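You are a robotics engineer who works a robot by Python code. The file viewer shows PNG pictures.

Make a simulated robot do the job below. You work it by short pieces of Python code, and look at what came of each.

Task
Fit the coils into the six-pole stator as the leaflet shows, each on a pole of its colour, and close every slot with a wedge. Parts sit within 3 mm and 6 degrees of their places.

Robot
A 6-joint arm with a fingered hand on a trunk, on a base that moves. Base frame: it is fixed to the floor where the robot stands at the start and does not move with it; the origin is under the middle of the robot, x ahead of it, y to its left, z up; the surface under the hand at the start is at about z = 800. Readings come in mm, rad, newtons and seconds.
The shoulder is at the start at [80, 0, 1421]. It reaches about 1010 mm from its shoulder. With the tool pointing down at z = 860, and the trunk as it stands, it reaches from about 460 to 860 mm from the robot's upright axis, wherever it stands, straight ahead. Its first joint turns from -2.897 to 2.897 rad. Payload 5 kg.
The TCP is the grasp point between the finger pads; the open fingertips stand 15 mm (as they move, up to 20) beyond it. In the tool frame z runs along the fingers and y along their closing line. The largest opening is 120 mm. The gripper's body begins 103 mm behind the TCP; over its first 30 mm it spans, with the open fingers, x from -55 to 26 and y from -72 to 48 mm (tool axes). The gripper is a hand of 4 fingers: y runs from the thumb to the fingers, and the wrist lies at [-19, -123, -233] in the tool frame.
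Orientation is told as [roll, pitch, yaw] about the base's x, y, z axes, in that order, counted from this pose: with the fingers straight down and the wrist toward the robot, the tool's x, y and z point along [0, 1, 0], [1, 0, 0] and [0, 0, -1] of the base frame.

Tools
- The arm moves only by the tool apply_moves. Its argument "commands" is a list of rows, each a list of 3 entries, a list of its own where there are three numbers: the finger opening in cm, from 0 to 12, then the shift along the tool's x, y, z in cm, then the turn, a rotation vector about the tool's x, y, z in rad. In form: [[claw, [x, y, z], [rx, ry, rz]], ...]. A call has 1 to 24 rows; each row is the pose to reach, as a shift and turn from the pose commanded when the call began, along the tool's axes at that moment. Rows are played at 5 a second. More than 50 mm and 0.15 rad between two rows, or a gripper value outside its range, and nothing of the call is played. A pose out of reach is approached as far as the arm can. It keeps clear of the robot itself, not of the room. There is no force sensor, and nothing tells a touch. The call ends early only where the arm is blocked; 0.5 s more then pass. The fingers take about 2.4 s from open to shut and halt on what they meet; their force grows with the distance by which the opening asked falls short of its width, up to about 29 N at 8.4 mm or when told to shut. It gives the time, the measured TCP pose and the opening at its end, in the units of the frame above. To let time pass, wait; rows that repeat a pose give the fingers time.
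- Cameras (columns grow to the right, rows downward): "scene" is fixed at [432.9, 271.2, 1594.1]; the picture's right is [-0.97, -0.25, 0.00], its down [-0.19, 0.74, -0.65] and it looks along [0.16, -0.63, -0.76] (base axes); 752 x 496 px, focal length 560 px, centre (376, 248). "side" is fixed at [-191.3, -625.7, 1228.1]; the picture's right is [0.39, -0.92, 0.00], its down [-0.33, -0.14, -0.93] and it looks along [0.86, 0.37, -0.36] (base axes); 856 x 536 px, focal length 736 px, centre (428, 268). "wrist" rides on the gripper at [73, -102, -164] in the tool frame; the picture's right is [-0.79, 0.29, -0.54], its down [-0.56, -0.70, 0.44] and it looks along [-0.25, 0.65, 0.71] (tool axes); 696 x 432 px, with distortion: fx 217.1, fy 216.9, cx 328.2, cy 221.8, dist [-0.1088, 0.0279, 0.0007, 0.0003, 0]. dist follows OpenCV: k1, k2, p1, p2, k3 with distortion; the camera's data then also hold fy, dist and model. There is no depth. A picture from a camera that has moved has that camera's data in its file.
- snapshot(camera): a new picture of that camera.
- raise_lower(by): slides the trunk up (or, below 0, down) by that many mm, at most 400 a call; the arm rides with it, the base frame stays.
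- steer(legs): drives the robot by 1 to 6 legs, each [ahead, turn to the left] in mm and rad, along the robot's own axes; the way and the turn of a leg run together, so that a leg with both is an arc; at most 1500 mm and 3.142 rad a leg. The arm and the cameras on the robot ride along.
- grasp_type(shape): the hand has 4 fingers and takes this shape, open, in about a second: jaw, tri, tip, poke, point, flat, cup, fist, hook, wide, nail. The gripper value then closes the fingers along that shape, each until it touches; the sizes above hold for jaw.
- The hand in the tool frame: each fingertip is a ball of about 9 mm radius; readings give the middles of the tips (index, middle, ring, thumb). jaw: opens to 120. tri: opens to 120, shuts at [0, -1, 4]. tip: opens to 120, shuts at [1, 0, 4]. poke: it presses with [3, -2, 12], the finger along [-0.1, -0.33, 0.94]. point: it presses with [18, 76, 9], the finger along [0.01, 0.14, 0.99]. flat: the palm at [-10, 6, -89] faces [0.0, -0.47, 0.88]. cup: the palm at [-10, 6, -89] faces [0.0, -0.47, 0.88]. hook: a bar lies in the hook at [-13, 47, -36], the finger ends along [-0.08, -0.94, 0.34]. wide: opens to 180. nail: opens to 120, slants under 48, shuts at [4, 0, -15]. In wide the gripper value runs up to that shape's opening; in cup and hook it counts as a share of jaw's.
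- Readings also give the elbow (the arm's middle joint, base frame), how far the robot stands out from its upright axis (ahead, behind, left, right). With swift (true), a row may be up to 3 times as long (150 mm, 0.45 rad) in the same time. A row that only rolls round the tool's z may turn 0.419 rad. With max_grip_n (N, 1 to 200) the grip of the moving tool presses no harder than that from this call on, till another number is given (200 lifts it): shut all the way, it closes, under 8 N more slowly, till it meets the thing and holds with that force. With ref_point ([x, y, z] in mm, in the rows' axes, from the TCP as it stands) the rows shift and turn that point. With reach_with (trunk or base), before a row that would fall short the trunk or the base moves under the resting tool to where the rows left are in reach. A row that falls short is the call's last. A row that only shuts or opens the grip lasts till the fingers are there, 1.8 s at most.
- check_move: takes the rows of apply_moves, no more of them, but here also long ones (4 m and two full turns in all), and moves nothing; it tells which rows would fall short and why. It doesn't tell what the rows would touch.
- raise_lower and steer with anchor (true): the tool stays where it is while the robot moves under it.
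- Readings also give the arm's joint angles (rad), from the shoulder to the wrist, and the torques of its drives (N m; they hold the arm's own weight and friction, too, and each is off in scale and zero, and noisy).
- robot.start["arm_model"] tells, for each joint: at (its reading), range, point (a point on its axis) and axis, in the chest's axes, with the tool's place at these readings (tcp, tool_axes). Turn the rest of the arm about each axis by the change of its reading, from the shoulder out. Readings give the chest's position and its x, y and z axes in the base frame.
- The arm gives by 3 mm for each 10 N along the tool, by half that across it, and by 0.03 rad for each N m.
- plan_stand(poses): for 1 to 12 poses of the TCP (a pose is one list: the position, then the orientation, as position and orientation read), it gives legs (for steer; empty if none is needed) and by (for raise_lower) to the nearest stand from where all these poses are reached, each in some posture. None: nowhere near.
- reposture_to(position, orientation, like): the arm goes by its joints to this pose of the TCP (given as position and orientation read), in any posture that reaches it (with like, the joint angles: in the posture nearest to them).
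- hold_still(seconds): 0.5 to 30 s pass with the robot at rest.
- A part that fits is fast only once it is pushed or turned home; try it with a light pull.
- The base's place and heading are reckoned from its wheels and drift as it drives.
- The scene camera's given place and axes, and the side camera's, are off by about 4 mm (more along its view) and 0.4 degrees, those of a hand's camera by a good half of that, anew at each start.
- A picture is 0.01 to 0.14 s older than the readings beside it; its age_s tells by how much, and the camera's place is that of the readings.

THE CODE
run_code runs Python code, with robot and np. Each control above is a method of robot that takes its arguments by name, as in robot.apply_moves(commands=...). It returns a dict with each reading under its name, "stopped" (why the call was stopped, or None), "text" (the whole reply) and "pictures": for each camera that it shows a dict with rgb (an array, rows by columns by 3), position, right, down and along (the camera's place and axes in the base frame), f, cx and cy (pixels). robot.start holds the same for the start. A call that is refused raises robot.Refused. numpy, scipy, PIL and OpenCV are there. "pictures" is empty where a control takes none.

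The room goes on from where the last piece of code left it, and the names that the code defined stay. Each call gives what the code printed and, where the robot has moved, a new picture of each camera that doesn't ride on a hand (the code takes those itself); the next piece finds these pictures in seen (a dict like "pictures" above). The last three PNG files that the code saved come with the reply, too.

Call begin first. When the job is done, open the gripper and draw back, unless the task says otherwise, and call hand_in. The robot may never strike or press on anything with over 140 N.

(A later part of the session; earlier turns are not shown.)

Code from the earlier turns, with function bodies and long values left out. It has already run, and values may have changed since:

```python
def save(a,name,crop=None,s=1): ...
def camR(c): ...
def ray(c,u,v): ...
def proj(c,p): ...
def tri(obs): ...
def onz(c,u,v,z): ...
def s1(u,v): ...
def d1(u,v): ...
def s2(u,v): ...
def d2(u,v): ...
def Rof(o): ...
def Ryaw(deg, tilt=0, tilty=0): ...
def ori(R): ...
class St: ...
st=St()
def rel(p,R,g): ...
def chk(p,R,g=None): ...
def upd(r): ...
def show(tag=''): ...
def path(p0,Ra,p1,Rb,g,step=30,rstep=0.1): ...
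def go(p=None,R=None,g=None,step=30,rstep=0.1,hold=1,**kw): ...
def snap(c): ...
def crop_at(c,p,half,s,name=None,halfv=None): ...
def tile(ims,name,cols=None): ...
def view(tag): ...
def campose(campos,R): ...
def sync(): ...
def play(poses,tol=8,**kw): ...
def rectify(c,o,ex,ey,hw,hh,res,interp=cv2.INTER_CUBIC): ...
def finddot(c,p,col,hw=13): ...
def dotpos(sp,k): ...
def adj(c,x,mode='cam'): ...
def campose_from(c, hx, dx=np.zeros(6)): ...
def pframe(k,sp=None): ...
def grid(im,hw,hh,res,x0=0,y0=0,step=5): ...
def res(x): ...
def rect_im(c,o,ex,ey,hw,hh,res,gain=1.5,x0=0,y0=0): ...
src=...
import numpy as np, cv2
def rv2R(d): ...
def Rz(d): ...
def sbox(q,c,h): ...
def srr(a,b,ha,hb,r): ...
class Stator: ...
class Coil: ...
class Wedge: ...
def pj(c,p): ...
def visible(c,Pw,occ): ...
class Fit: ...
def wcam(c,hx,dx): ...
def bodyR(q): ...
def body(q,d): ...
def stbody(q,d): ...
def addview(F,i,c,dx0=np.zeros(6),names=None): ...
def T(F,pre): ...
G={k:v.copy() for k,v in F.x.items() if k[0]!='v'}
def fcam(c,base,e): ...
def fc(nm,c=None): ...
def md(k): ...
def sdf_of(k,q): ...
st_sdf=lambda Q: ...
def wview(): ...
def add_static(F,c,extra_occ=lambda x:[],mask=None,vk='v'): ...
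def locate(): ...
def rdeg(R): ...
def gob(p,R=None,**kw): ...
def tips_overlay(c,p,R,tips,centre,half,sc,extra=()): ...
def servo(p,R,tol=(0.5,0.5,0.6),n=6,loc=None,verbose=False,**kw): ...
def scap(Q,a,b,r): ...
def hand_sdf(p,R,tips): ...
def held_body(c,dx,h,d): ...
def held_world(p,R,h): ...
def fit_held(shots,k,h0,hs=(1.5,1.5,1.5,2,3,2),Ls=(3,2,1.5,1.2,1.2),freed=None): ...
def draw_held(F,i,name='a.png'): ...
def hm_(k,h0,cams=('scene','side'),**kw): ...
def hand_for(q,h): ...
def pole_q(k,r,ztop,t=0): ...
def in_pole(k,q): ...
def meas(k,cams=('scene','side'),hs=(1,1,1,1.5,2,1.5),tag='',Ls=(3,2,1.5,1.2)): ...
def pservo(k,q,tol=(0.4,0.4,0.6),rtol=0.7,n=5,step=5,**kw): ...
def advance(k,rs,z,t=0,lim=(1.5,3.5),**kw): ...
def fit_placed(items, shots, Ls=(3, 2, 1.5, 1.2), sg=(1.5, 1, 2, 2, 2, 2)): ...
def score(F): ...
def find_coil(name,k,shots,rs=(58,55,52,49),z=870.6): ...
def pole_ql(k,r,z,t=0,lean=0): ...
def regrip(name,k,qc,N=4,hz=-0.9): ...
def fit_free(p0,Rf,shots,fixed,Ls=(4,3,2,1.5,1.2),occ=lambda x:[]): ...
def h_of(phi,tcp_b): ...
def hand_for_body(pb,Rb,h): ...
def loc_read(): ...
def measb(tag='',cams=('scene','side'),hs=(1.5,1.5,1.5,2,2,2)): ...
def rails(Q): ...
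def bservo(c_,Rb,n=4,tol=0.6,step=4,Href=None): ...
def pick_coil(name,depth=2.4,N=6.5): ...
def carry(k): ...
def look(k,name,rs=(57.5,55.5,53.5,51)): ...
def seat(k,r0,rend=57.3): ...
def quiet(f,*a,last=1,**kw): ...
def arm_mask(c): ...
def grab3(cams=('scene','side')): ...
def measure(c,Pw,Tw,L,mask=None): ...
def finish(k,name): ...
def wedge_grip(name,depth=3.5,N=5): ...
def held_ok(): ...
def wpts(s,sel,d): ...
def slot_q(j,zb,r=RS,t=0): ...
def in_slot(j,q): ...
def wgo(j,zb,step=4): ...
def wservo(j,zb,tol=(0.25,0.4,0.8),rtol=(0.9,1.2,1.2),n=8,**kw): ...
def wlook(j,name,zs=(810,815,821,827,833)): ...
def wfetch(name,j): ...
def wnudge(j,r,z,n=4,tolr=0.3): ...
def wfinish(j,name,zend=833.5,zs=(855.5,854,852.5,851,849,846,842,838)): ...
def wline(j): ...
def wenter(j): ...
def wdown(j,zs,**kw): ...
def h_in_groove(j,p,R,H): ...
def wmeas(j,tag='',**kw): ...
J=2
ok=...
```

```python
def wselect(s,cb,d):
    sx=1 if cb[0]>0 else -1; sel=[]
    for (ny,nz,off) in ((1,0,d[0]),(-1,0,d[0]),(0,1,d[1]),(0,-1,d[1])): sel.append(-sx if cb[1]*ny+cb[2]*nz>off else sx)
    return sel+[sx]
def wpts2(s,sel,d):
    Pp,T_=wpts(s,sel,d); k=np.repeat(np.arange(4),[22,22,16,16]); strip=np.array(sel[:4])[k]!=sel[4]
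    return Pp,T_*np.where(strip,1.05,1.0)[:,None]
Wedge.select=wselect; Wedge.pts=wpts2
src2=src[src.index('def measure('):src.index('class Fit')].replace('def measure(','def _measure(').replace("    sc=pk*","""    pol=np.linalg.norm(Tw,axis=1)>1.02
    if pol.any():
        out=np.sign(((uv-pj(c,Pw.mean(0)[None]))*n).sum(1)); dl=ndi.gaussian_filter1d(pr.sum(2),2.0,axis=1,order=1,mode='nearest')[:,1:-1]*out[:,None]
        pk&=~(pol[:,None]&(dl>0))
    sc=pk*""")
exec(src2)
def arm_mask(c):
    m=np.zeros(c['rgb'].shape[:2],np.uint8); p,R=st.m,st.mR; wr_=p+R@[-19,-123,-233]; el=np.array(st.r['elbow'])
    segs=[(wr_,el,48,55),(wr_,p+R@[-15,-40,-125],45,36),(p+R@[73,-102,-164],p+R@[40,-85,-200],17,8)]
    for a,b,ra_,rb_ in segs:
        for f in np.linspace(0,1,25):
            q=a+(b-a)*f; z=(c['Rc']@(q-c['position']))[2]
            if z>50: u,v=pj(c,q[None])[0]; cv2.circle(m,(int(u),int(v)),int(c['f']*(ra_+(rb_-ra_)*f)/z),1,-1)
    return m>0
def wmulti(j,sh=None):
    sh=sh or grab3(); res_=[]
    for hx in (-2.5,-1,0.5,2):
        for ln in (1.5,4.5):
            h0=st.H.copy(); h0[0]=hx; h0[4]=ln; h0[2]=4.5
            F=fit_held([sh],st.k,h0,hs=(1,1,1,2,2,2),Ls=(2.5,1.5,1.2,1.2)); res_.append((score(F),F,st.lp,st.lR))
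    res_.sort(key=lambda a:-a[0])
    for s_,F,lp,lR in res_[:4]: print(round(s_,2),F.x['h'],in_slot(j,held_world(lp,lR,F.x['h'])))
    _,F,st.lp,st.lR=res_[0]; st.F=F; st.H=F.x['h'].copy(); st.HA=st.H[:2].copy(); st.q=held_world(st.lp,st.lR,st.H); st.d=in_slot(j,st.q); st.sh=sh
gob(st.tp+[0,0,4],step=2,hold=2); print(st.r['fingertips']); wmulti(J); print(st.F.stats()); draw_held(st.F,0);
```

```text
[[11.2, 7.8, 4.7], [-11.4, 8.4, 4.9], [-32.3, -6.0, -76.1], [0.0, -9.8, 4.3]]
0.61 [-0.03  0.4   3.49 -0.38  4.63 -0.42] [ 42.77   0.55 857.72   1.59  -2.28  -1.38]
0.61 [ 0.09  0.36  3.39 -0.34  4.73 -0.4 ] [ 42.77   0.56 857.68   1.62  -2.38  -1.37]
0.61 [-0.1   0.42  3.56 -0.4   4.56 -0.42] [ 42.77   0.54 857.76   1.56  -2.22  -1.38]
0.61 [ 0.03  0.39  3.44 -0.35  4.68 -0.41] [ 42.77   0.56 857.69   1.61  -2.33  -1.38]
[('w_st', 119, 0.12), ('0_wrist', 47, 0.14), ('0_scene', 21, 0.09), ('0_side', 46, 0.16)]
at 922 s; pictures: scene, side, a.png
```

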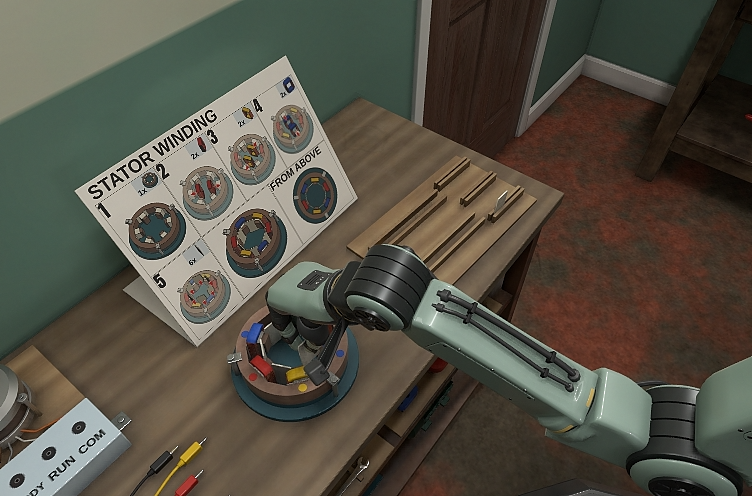

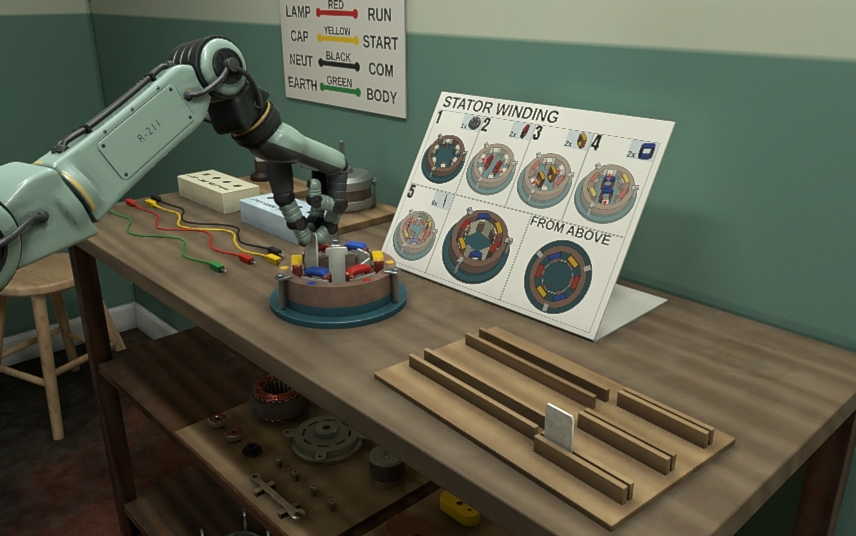

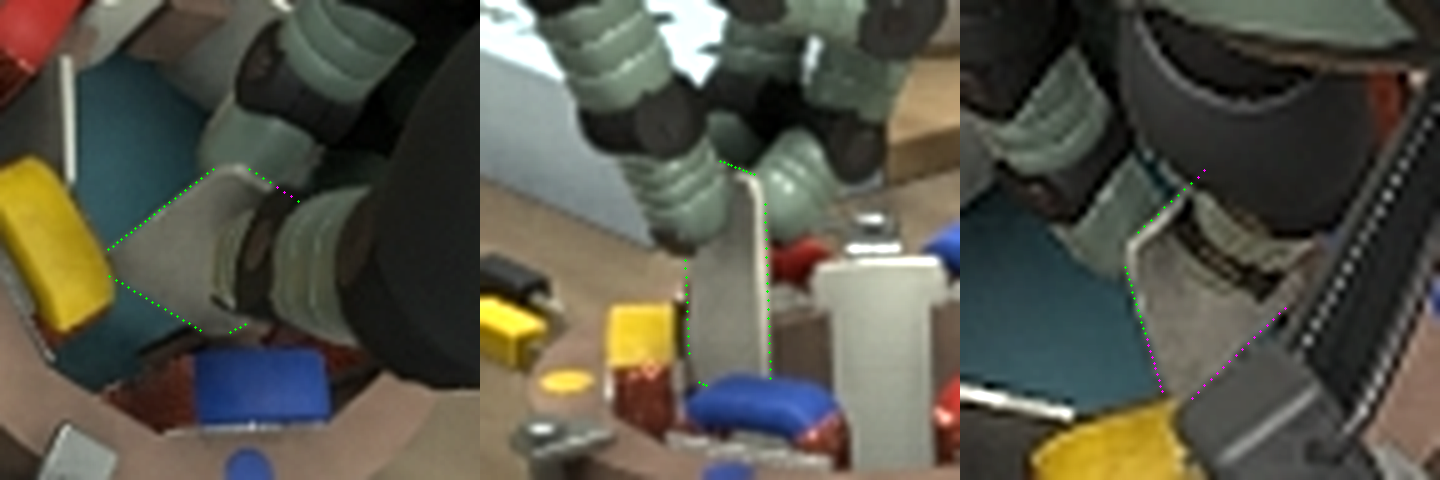

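```python
ok=quiet(wservo,J,856.9,tol=(.35,.55,.9),n=10,last=3); print(ok)
if ok: ok=wenter(J); print(ok)
if ok: ok=wfinish(J,'w6',830,(852.3,851,849.5,847.5,845,842,838,834))
else: draw_held(st.F,0)
```

```text
foot [ 43.94   0.35 858.23  -0.29  -0.14  -0.23] h [ 0.07  0.52  3.54 -1.3   5.02 -1.01] [(46, 0.08), (32, 0.11), (47, 0.15)]
 foot [ 44.17  -0.56 856.63  -0.95   0.11  -0.06] h [ 0.04  0.37  3.33 -1.95  4.75 -0.89] [(43, 0.07), (31, 0.08), (46, 0.1)]
 foot [ 43.57   0.31 857.75   0.85  -0.09  -0.  ] h [ 0.1   0.42  3.43 -1.14  4.99 -0.76] [(45, 0.08), (36, 0.11), (46, 0.12)]
True
z855.2 foot [ 45.54  -0.61 855.16   1.8   -0.16   0.19] h [ 0.03  0.52  3.75 -0.22  5.08 -0.49] [(41, 0.09), (37, 0.1), (43, 0.14)]
z853.9 foot [ 45.18  -1.08 852.67   2.51   0.05   0.62] h [0.01 0.53 3.67 0.44 4.81 0.02] [(38, 0.12), (31, 0.14), (40, 0.15)]
nudge foot [ 43.99   0.43 853.86  -0.54   0.07  -0.09] h [ 0.03  0.42  3.57 -0.99  4.95 -0.37] [(42, 0.06), (27, 0.09), (41, 0.12)]
True
z852.3 foot [ 44.07  -0.11 851.22  -0.68  -0.73  -0.22] h [ 0.04  0.47  3.67 -1.15  5.65 -0.54] [(40, 0.08), (28, 0.08), (41, 0.15)]
z851 foot [ 43.99   0.33 851.15  -0.36  -0.02  -0.06] h [ 0.02  0.48  3.66 -0.84  5.04 -0.35] [(39, 0.07), (28, 0.1), (45, 0.12)]
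z849.5 foot [ 43.98  -0.19 850.88  -0.53  -0.83  -0.18] h [ 0.02  0.49  3.75 -1.01  5.77 -0.49] [(40, 0.1), (28, 0.07), (44, 0.1)]
z847.5 foot [ 43.97  -0.11 847.1   -0.49   0.36   0.8 ] h [-0.03  0.35  3.73 -1.    4.67  0.49] [(34, 0.1), (24, 0.09), (37, 0.12)]
z845 foot [ 43.98  -0.05 846.18  -0.28   0.34   0.64] h [-0.02  0.4   3.76 -0.8   4.67  0.35] [(36, 0.11), (25, 0.15), (36, 0.1)]
z842 foot [ 44.02  -0.38 840.98   0.06  -0.06   0.71] h [ 0.    0.44  3.8  -0.47  5.09  0.47] [(27, 0.06), (24, 0.1), (31, 0.09)]
z838 foot [ 44.41  -0.73 838.73   0.73  -1.18   0.39] h [0.08 0.41 3.78 0.21 6.12 0.31] [(28, 0.09), (22, 0.09), (29, 0.1)]
z834 foot [ 43.88  -0.71 833.51   0.93   0.07  -0.16] h [-0.08  0.39  3.58  0.46  4.9  -0.23] [(20, 0.1), (18, 0.15), (22, 0.1)]
z830 foot [ 44.36  -0.77 829.46   1.     0.09   0.3 ] h [-0.03  0.4   3.36  0.53  4.85  0.14] [(23, 0.09), (17, 0.12), (17, 0.1)]
w6 score 0.89 [ 44.16  -0.57 810.79   0.41   0.06   0.48]
at 943 s; pictures: scene, side, a.png
```

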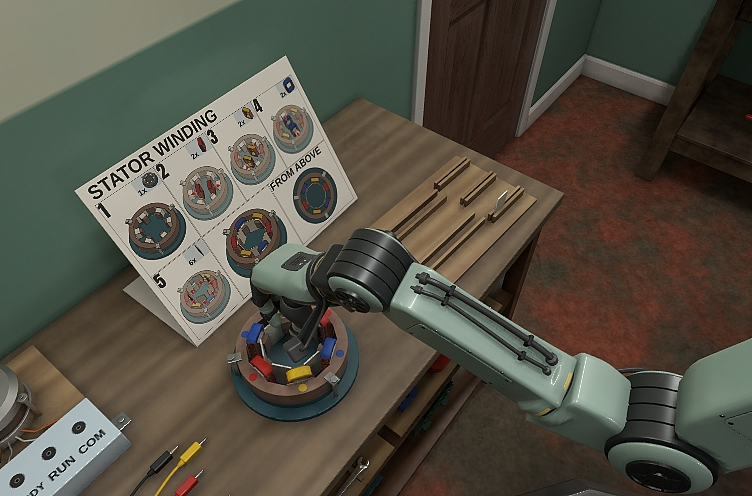

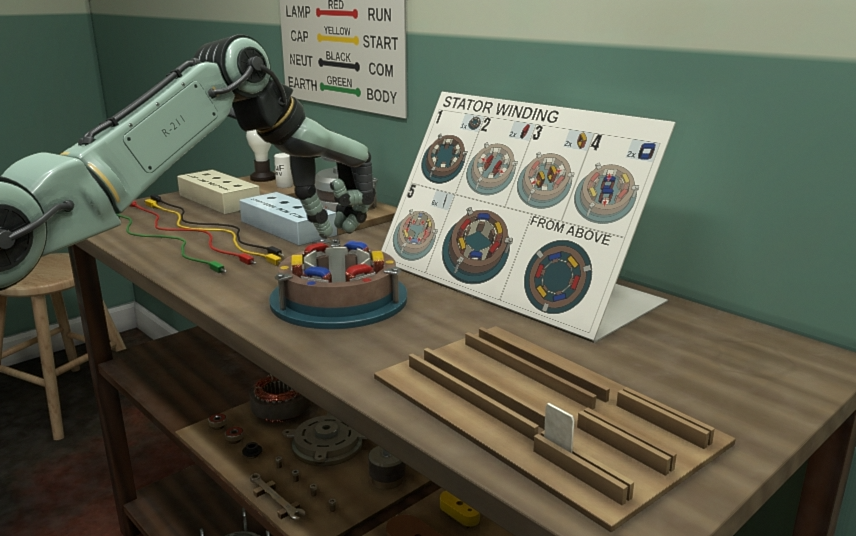

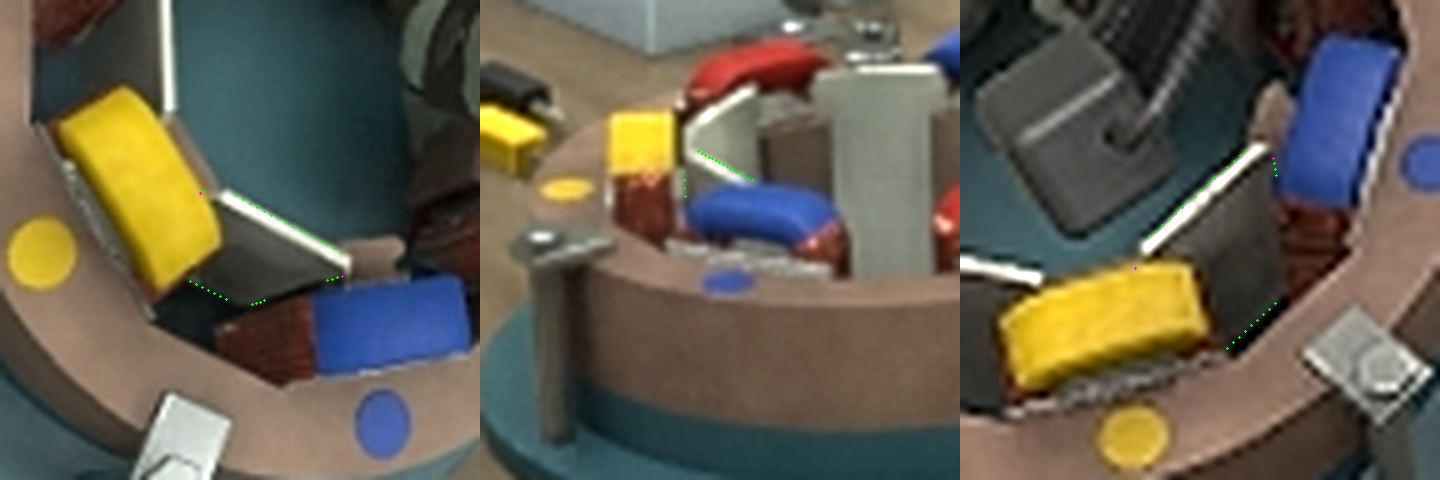

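```python
J=3; quiet(wfetch,'w5',J,last=4); wmulti(J); ok=quiet(wline,J,last=3); print(ok)
if ok: ok=wenter(J); print(ok)
draw_held(st.F,0);
```

```text
t 958.2 open 0.1 h [-0.49 -1.05  3.91  2.8   2.88  1.87] world [ 397.87 -504.9   887.41  -24.12    2.89    2.03] [(41, 0.11), (57, 0.18), (51, 0.09)]
t 960.1 open 0.0 h [-0.93 -0.26  3.57  1.72  5.21 -2.12] world [ 397.65 -504.11  937.93  -25.36    5.22   -2.07] [(35, 0.04), (52, 0.09), (56, 0.12)]
over foot [  3.83  -4.79 884.24 -28.89  -3.81   2.32] h [-1.62 -0.66  4.52  3.19  4.56  0.09] [(47, 0.07), (54, 0.07), (58, 0.15)]
turned foot [  5.51  -1.19 884.8    3.34  -4.56  -0.08] h [-1.51 -0.59  4.45  3.56  4.74  0.18] [(44, 0.08), (53, 0.12), (55, 0.17)]
0.75 [-1.3  -0.65  4.29  3.59  4.87  0.21] [  5.46  -1.15 884.71   3.38  -4.67  -0.06]
0.75 [-1.36 -0.63  4.33  3.58  4.84  0.19] [  5.47  -1.15 884.73   3.36  -4.64  -0.08]
0.75 [-1.4  -0.61  4.37  3.57  4.81  0.18] [  5.48  -1.16 884.76   3.35  -4.62  -0.08]
0.65 [-1.49 -0.3   4.57  5.94  4.48  0.14] [  5.25  -1.24 884.94   5.73  -4.23  -0.27]
low foot [ 44.07  -0.98 858.23   0.4    0.49   0.22] h [-1.43 -0.56  4.16  4.01  4.56  0.41] [(43, 0.06), (54, 0.08), (53, 0.22)]
 foot [ 43.47  -0.66 856.11   0.25   0.57   0.19] h [-1.37 -0.63  3.96  3.85  4.46  0.37] [(42, 0.07), (54, 0.12), (48, 0.2)]
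 foot [ 43.84   0.1  857.05   0.34   0.57   0.3 ] h [-1.37 -0.66  3.75  3.95  4.43  0.51] [(43, 0.06), (54, 0.11), (48, 0.23)]
True
z855.2 foot [ 43.61  -0.08 855.6    0.59   0.59   0.4 ] h [-1.39 -0.64  3.8   4.18  4.42  0.62] [(42, 0.09), (55, 0.14), (47, 0.19)]
z853.9 foot [ 43.6    0.13 853.96   0.15   0.63   0.35] h [-1.35 -0.73  3.57  3.77  4.36  0.63] [(42, 0.08), (54, 0.12), (43, 0.23)]
True
at 980 s; pictures: scene, side, a.png
```

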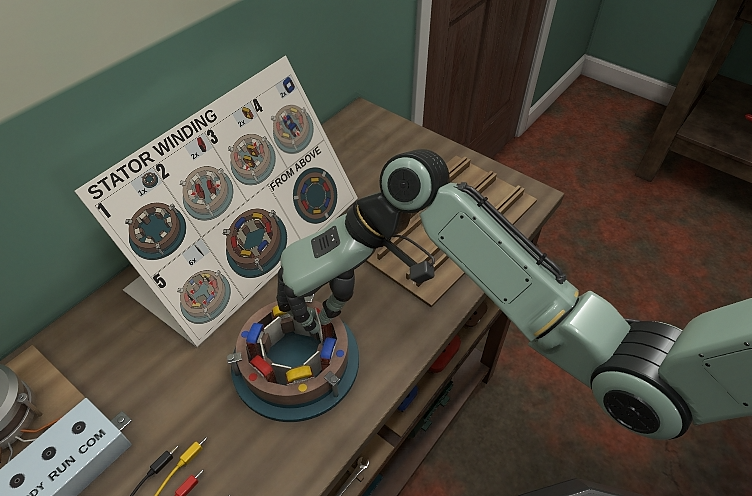

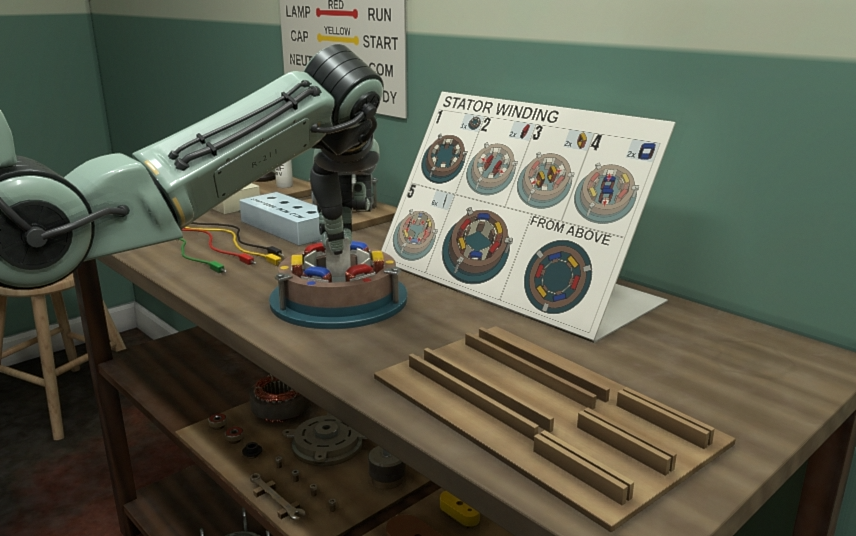

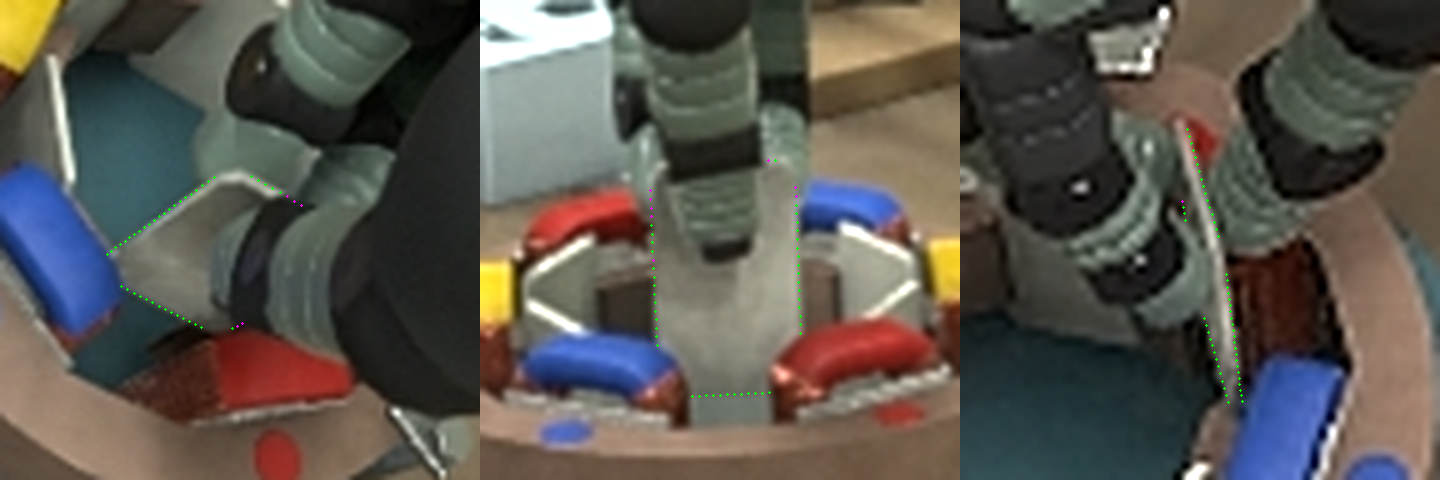

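```python
ok=wfinish(J,'w5',830,(852.3,851,849.5,847.5,845,842,838,834))
```

```text
z852.3 foot [ 43.47   0.52 852.15   0.41   0.63   0.04] h [-1.37 -0.62  3.68  4.04  4.39  0.35] [(40, 0.07), (55, 0.15), (44, 0.23)]
z851 foot [ 44.2    0.67 851.21   0.55   1.25   0.57] h [-1.41 -0.6   3.86  4.16  3.77  0.77] [(37, 0.1), (55, 0.12), (42, 0.16)]
z849.5 foot [ 44.01  -0.   848.43   0.59   1.62   0.25] h [-1.45 -0.66  3.84  4.21  3.4   0.54] [(37, 0.05), (52, 0.14), (33, 0.17)]
z847.5 foot [ 43.44  -0.26 848.17   0.05  -0.24   0.02] h [-1.37 -0.57  4.03  3.67  5.27  0.27] [(36, 0.05), (54, 0.12), (38, 0.17)]
z845 foot [ 43.32  -0.37 845.68  -0.08   0.93  -0.22] h [-1.39 -0.69  3.72  3.55  4.09  0.04] [(32, 0.05), (49, 0.11), (41, 0.15)]
z842 foot [ 43.34  -0.51 841.5   -0.09   0.96   0.18] h [-1.44 -0.67  3.92  3.52  4.05  0.35] [(30, 0.06), (45, 0.13), (25, 0.17)]
z838 foot [ 43.72   0.06 839.7    0.02  -0.66   1.  ] h [-1.34 -0.63  4.16  3.59  5.69  1.15] [(31, 0.05), (49, 0.1), (24, 0.24)]
caught? [ 0.01  0.1   0.58 -0.18  1.33  0.52]
at 986 s; pictures: scene, side, a.png
```

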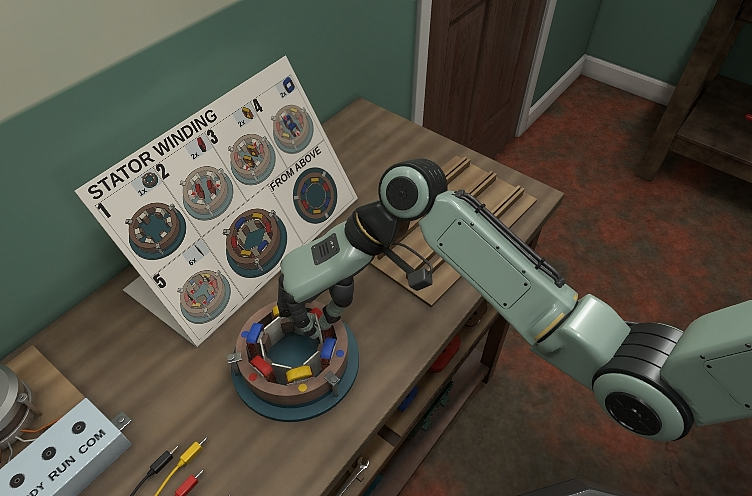

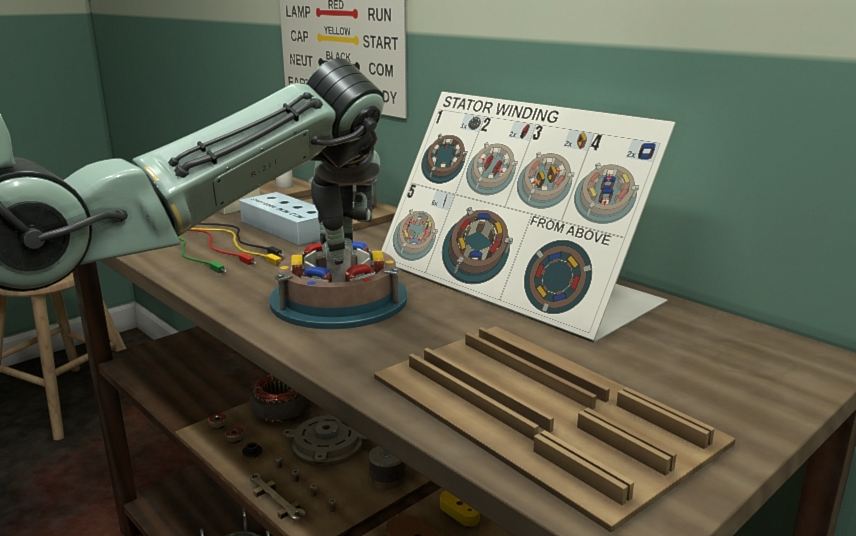

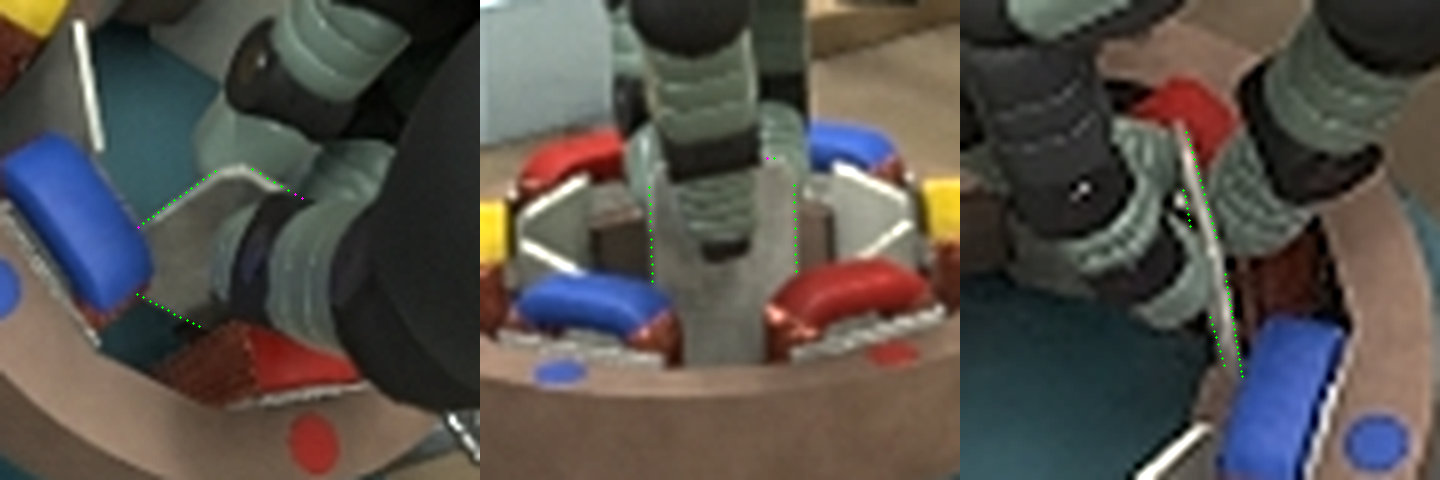

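```python
ok=wfinish(J,'w5',830,(837.5,835,832.5))
```

```text
z837.5 foot [ 43.51  -0.26 836.67   0.23   0.11   0.47] h [-1.39 -0.64  4.12  3.82  4.86  0.66] [(28, 0.06), (40, 0.1), (20, 0.14)]
z835 foot [ 43.84  -0.36 835.4    0.12  -0.62  -0.24] h [-1.31 -0.57  4.12  3.76  5.59  0.04] [(27, 0.06), (40, 0.08), (20, 0.27)]
z832.5 foot [ 43.93  -0.7  831.06   0.49   0.36   0.79] h [-1.42 -0.63  4.11  4.06  4.64  0.98] [(25, 0.06), (33, 0.09), (14, 0.24)]
z830 foot [ 43.87  -0.64 829.9    0.35   0.3    0.62] h [-1.37 -0.62  4.06  3.96  4.7   0.82] [(24, 0.06), (31, 0.07), (11, 0.21)]
w5 score 0.80 [ 44.25   0.13 810.82  -0.34  -0.22   0.65]
at 994 s; pictures: scene, side, a.png
```

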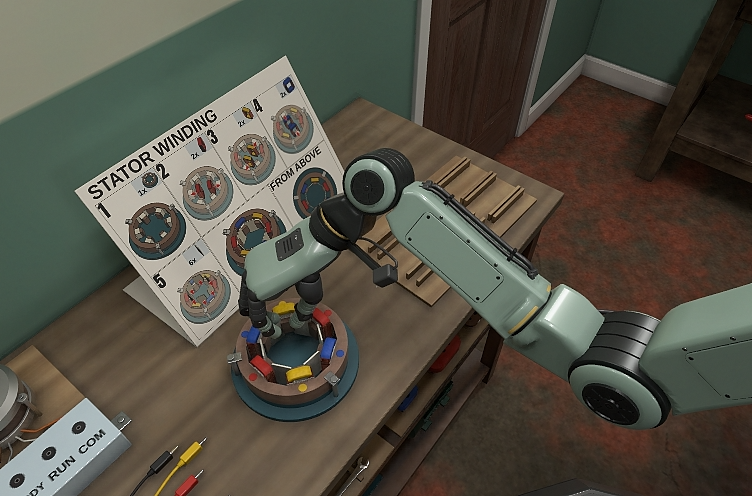

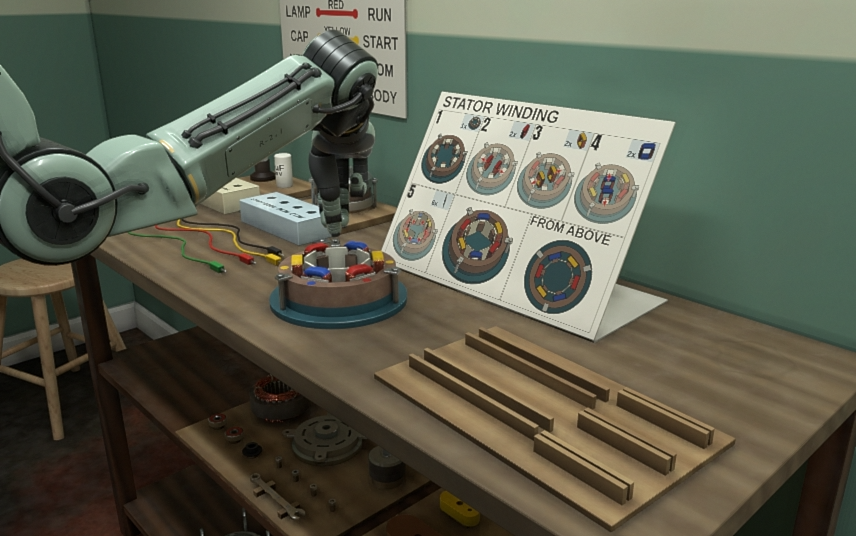

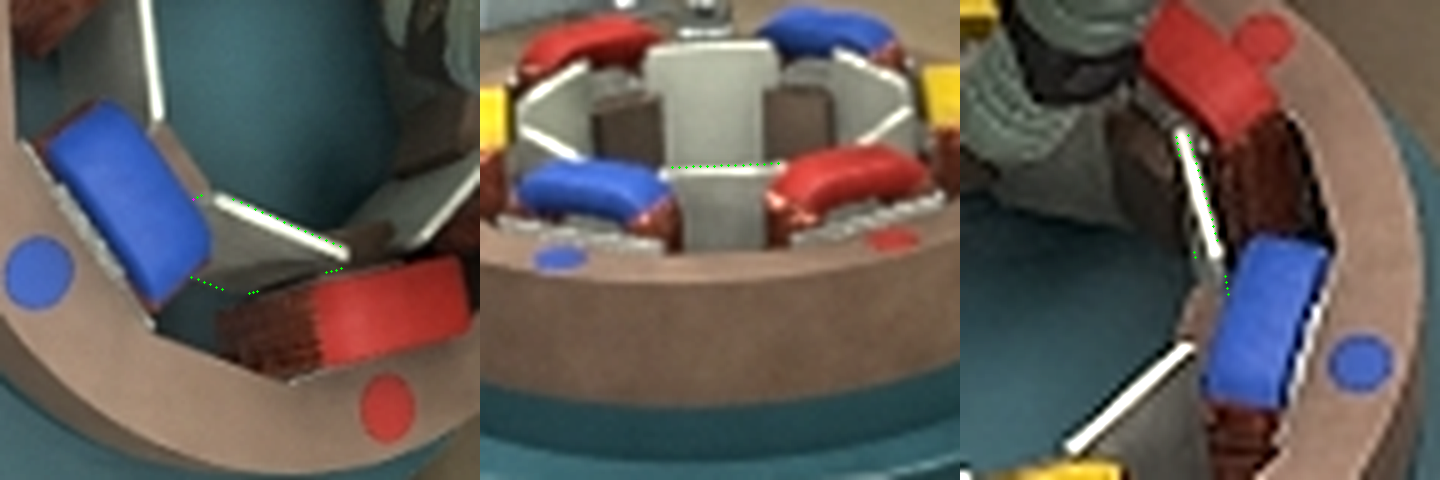

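```python
shots=[]
for yaw,p in ((50,[720,-60,925]),(10,[720,-170,920]),(-35,[690,-200,920]),(-85,[605,-190,920])):
    gob(p,Ryaw(yaw),hold=2); shots.append(grab3(()))
go(g=12.0,hold=2); gob([560,-330,1020],Ryaw(-40)); gob([520,-480,1130],Ryaw(-10),hold=2)
fx=grab3(); shots[0]['scene']=fx['scene']; shots[0]['side']=fx['side']
KP={'Ba':0,'Rb':1,'Yb':2,'Bb':3,'Ra':4,'Ya':5}; JW={'w1':0,'w3':1,'w6':2,'w5':3,'w4':4,'w2':5}
items={k:pole_q(v,57.3,869.5) for k,v in KP.items()}; items.update({k:slot_q(v,810.6,44.0) for k,v in JW.items()})
F=fit_placed(items,shots,Ls=(2.5,2,1.5,1.2,1.2)); print(score(F))
for k,v in KP.items(): print(k,'r,t,ztop,yaw,lean,roll',in_pole(v,F.x[k]))
for k,v in JW.items(): print(k,'r,t,zfoot,yaw,lean,roll',in_slot(v,F.x[k]))
tile([F.draw([t for t in F.terms if t['name']=='%d_wrist'%i],G['sp'][:3],100,3) for i in (1,3)],'a.png')
tile([crop_at(fx['scene'],G['sp'][:3],65,5),crop_at(fx['side'],G['sp'][:3],65,5)],'b.png')
```

```text
0.661124531983255
Ba r,t,ztop,yaw,lean,roll [ 57.76   0.34 869.74   0.07   0.76   0.45]
Rb r,t,ztop,yaw,lean,roll [ 57.19  -0.21 869.65   1.49  -0.06   0.39]
Yb r,t,ztop,yaw,lean,roll [ 57.15   1.39 868.99   0.03  -0.28   2.46]
Bb r,t,ztop,yaw,lean,roll [ 57.63  -0.97 869.55   0.06   0.99  -0.76]
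Ra r,t,ztop,yaw,lean,roll [ 57.25   0.22 869.52  -2.12  -0.09  -0.34]
Ya r,t,ztop,yaw,lean,roll [ 57.89  -0.61 869.08   0.47   1.09  -0.35]
w1 r,t,zfoot,yaw,lean,roll [ 43.65  -0.08 810.58   0.1    0.24  -0.27]
w3 r,t,zfoot,yaw,lean,roll [ 44.06   0.03 810.75  -0.03   0.23  -0.25]
w6 r,t,zfoot,yaw,lean,roll [ 43.74   0.04 810.53  -0.06   0.06   0.01]
w5 r,t,zfoot,yaw,lean,roll [ 43.94  -0.44 810.69  -0.3   -0.11   1.3 ]
w4 r,t,zfoot,yaw,lean,roll [ 43.74  -0.67 810.78  -0.36   0.06   1.  ]
w2 r,t,zfoot,yaw,lean,roll [ 44.15  -0.2  810.65  -0.05   0.04   0.02]
at 1008 s; pictures: scene, side, a.png, b.png
```

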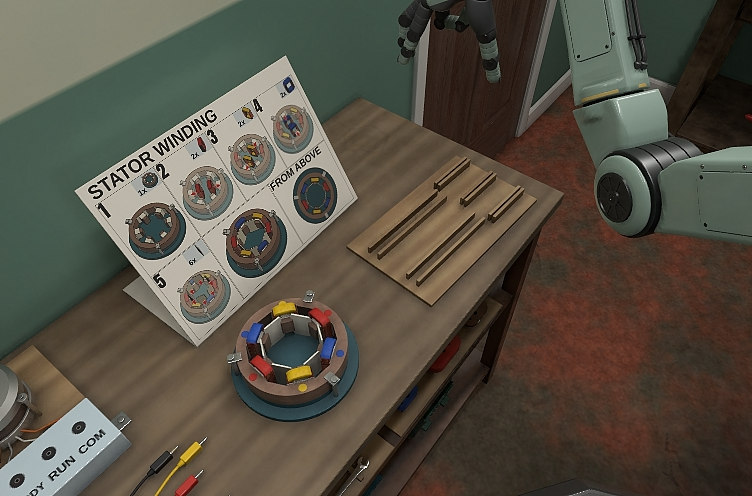

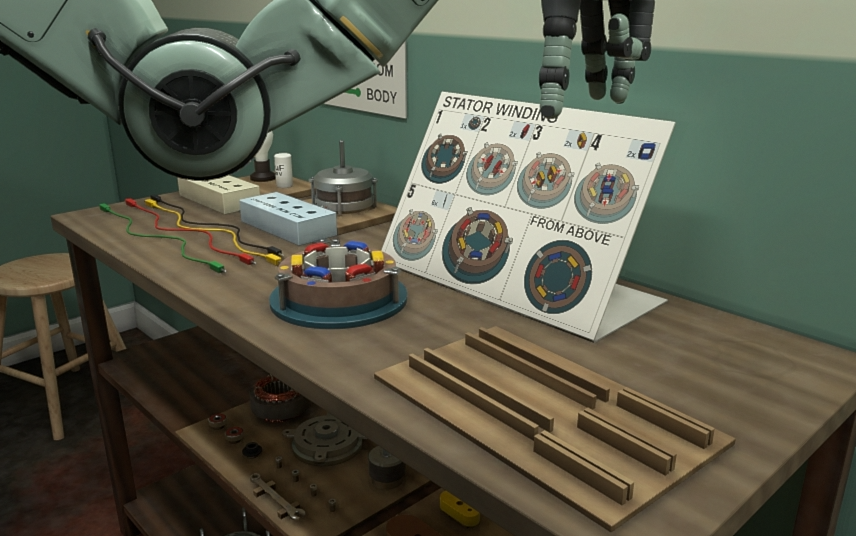

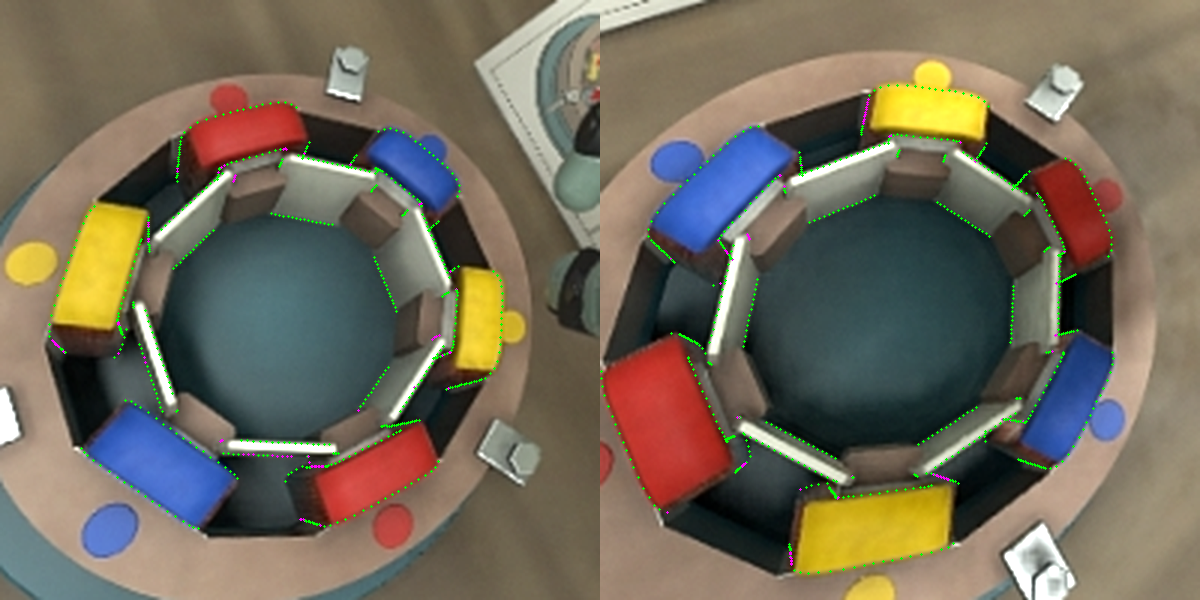

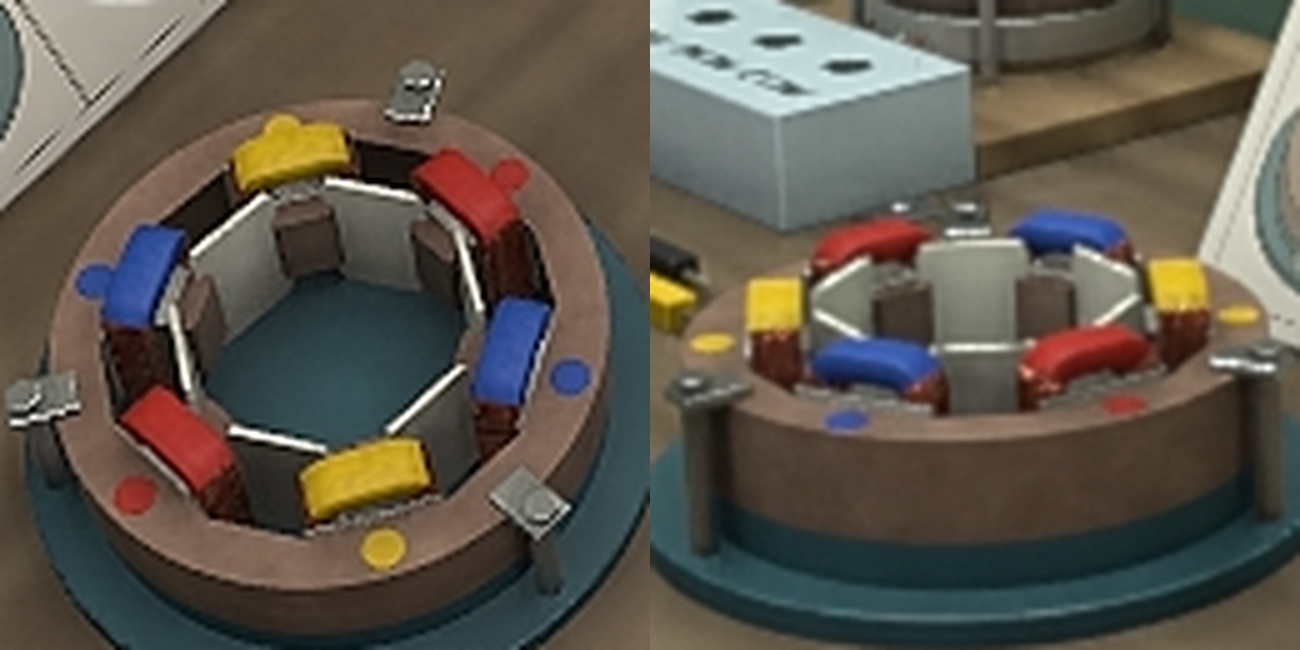

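Request:
hand_in()

```text
Handed in.
```

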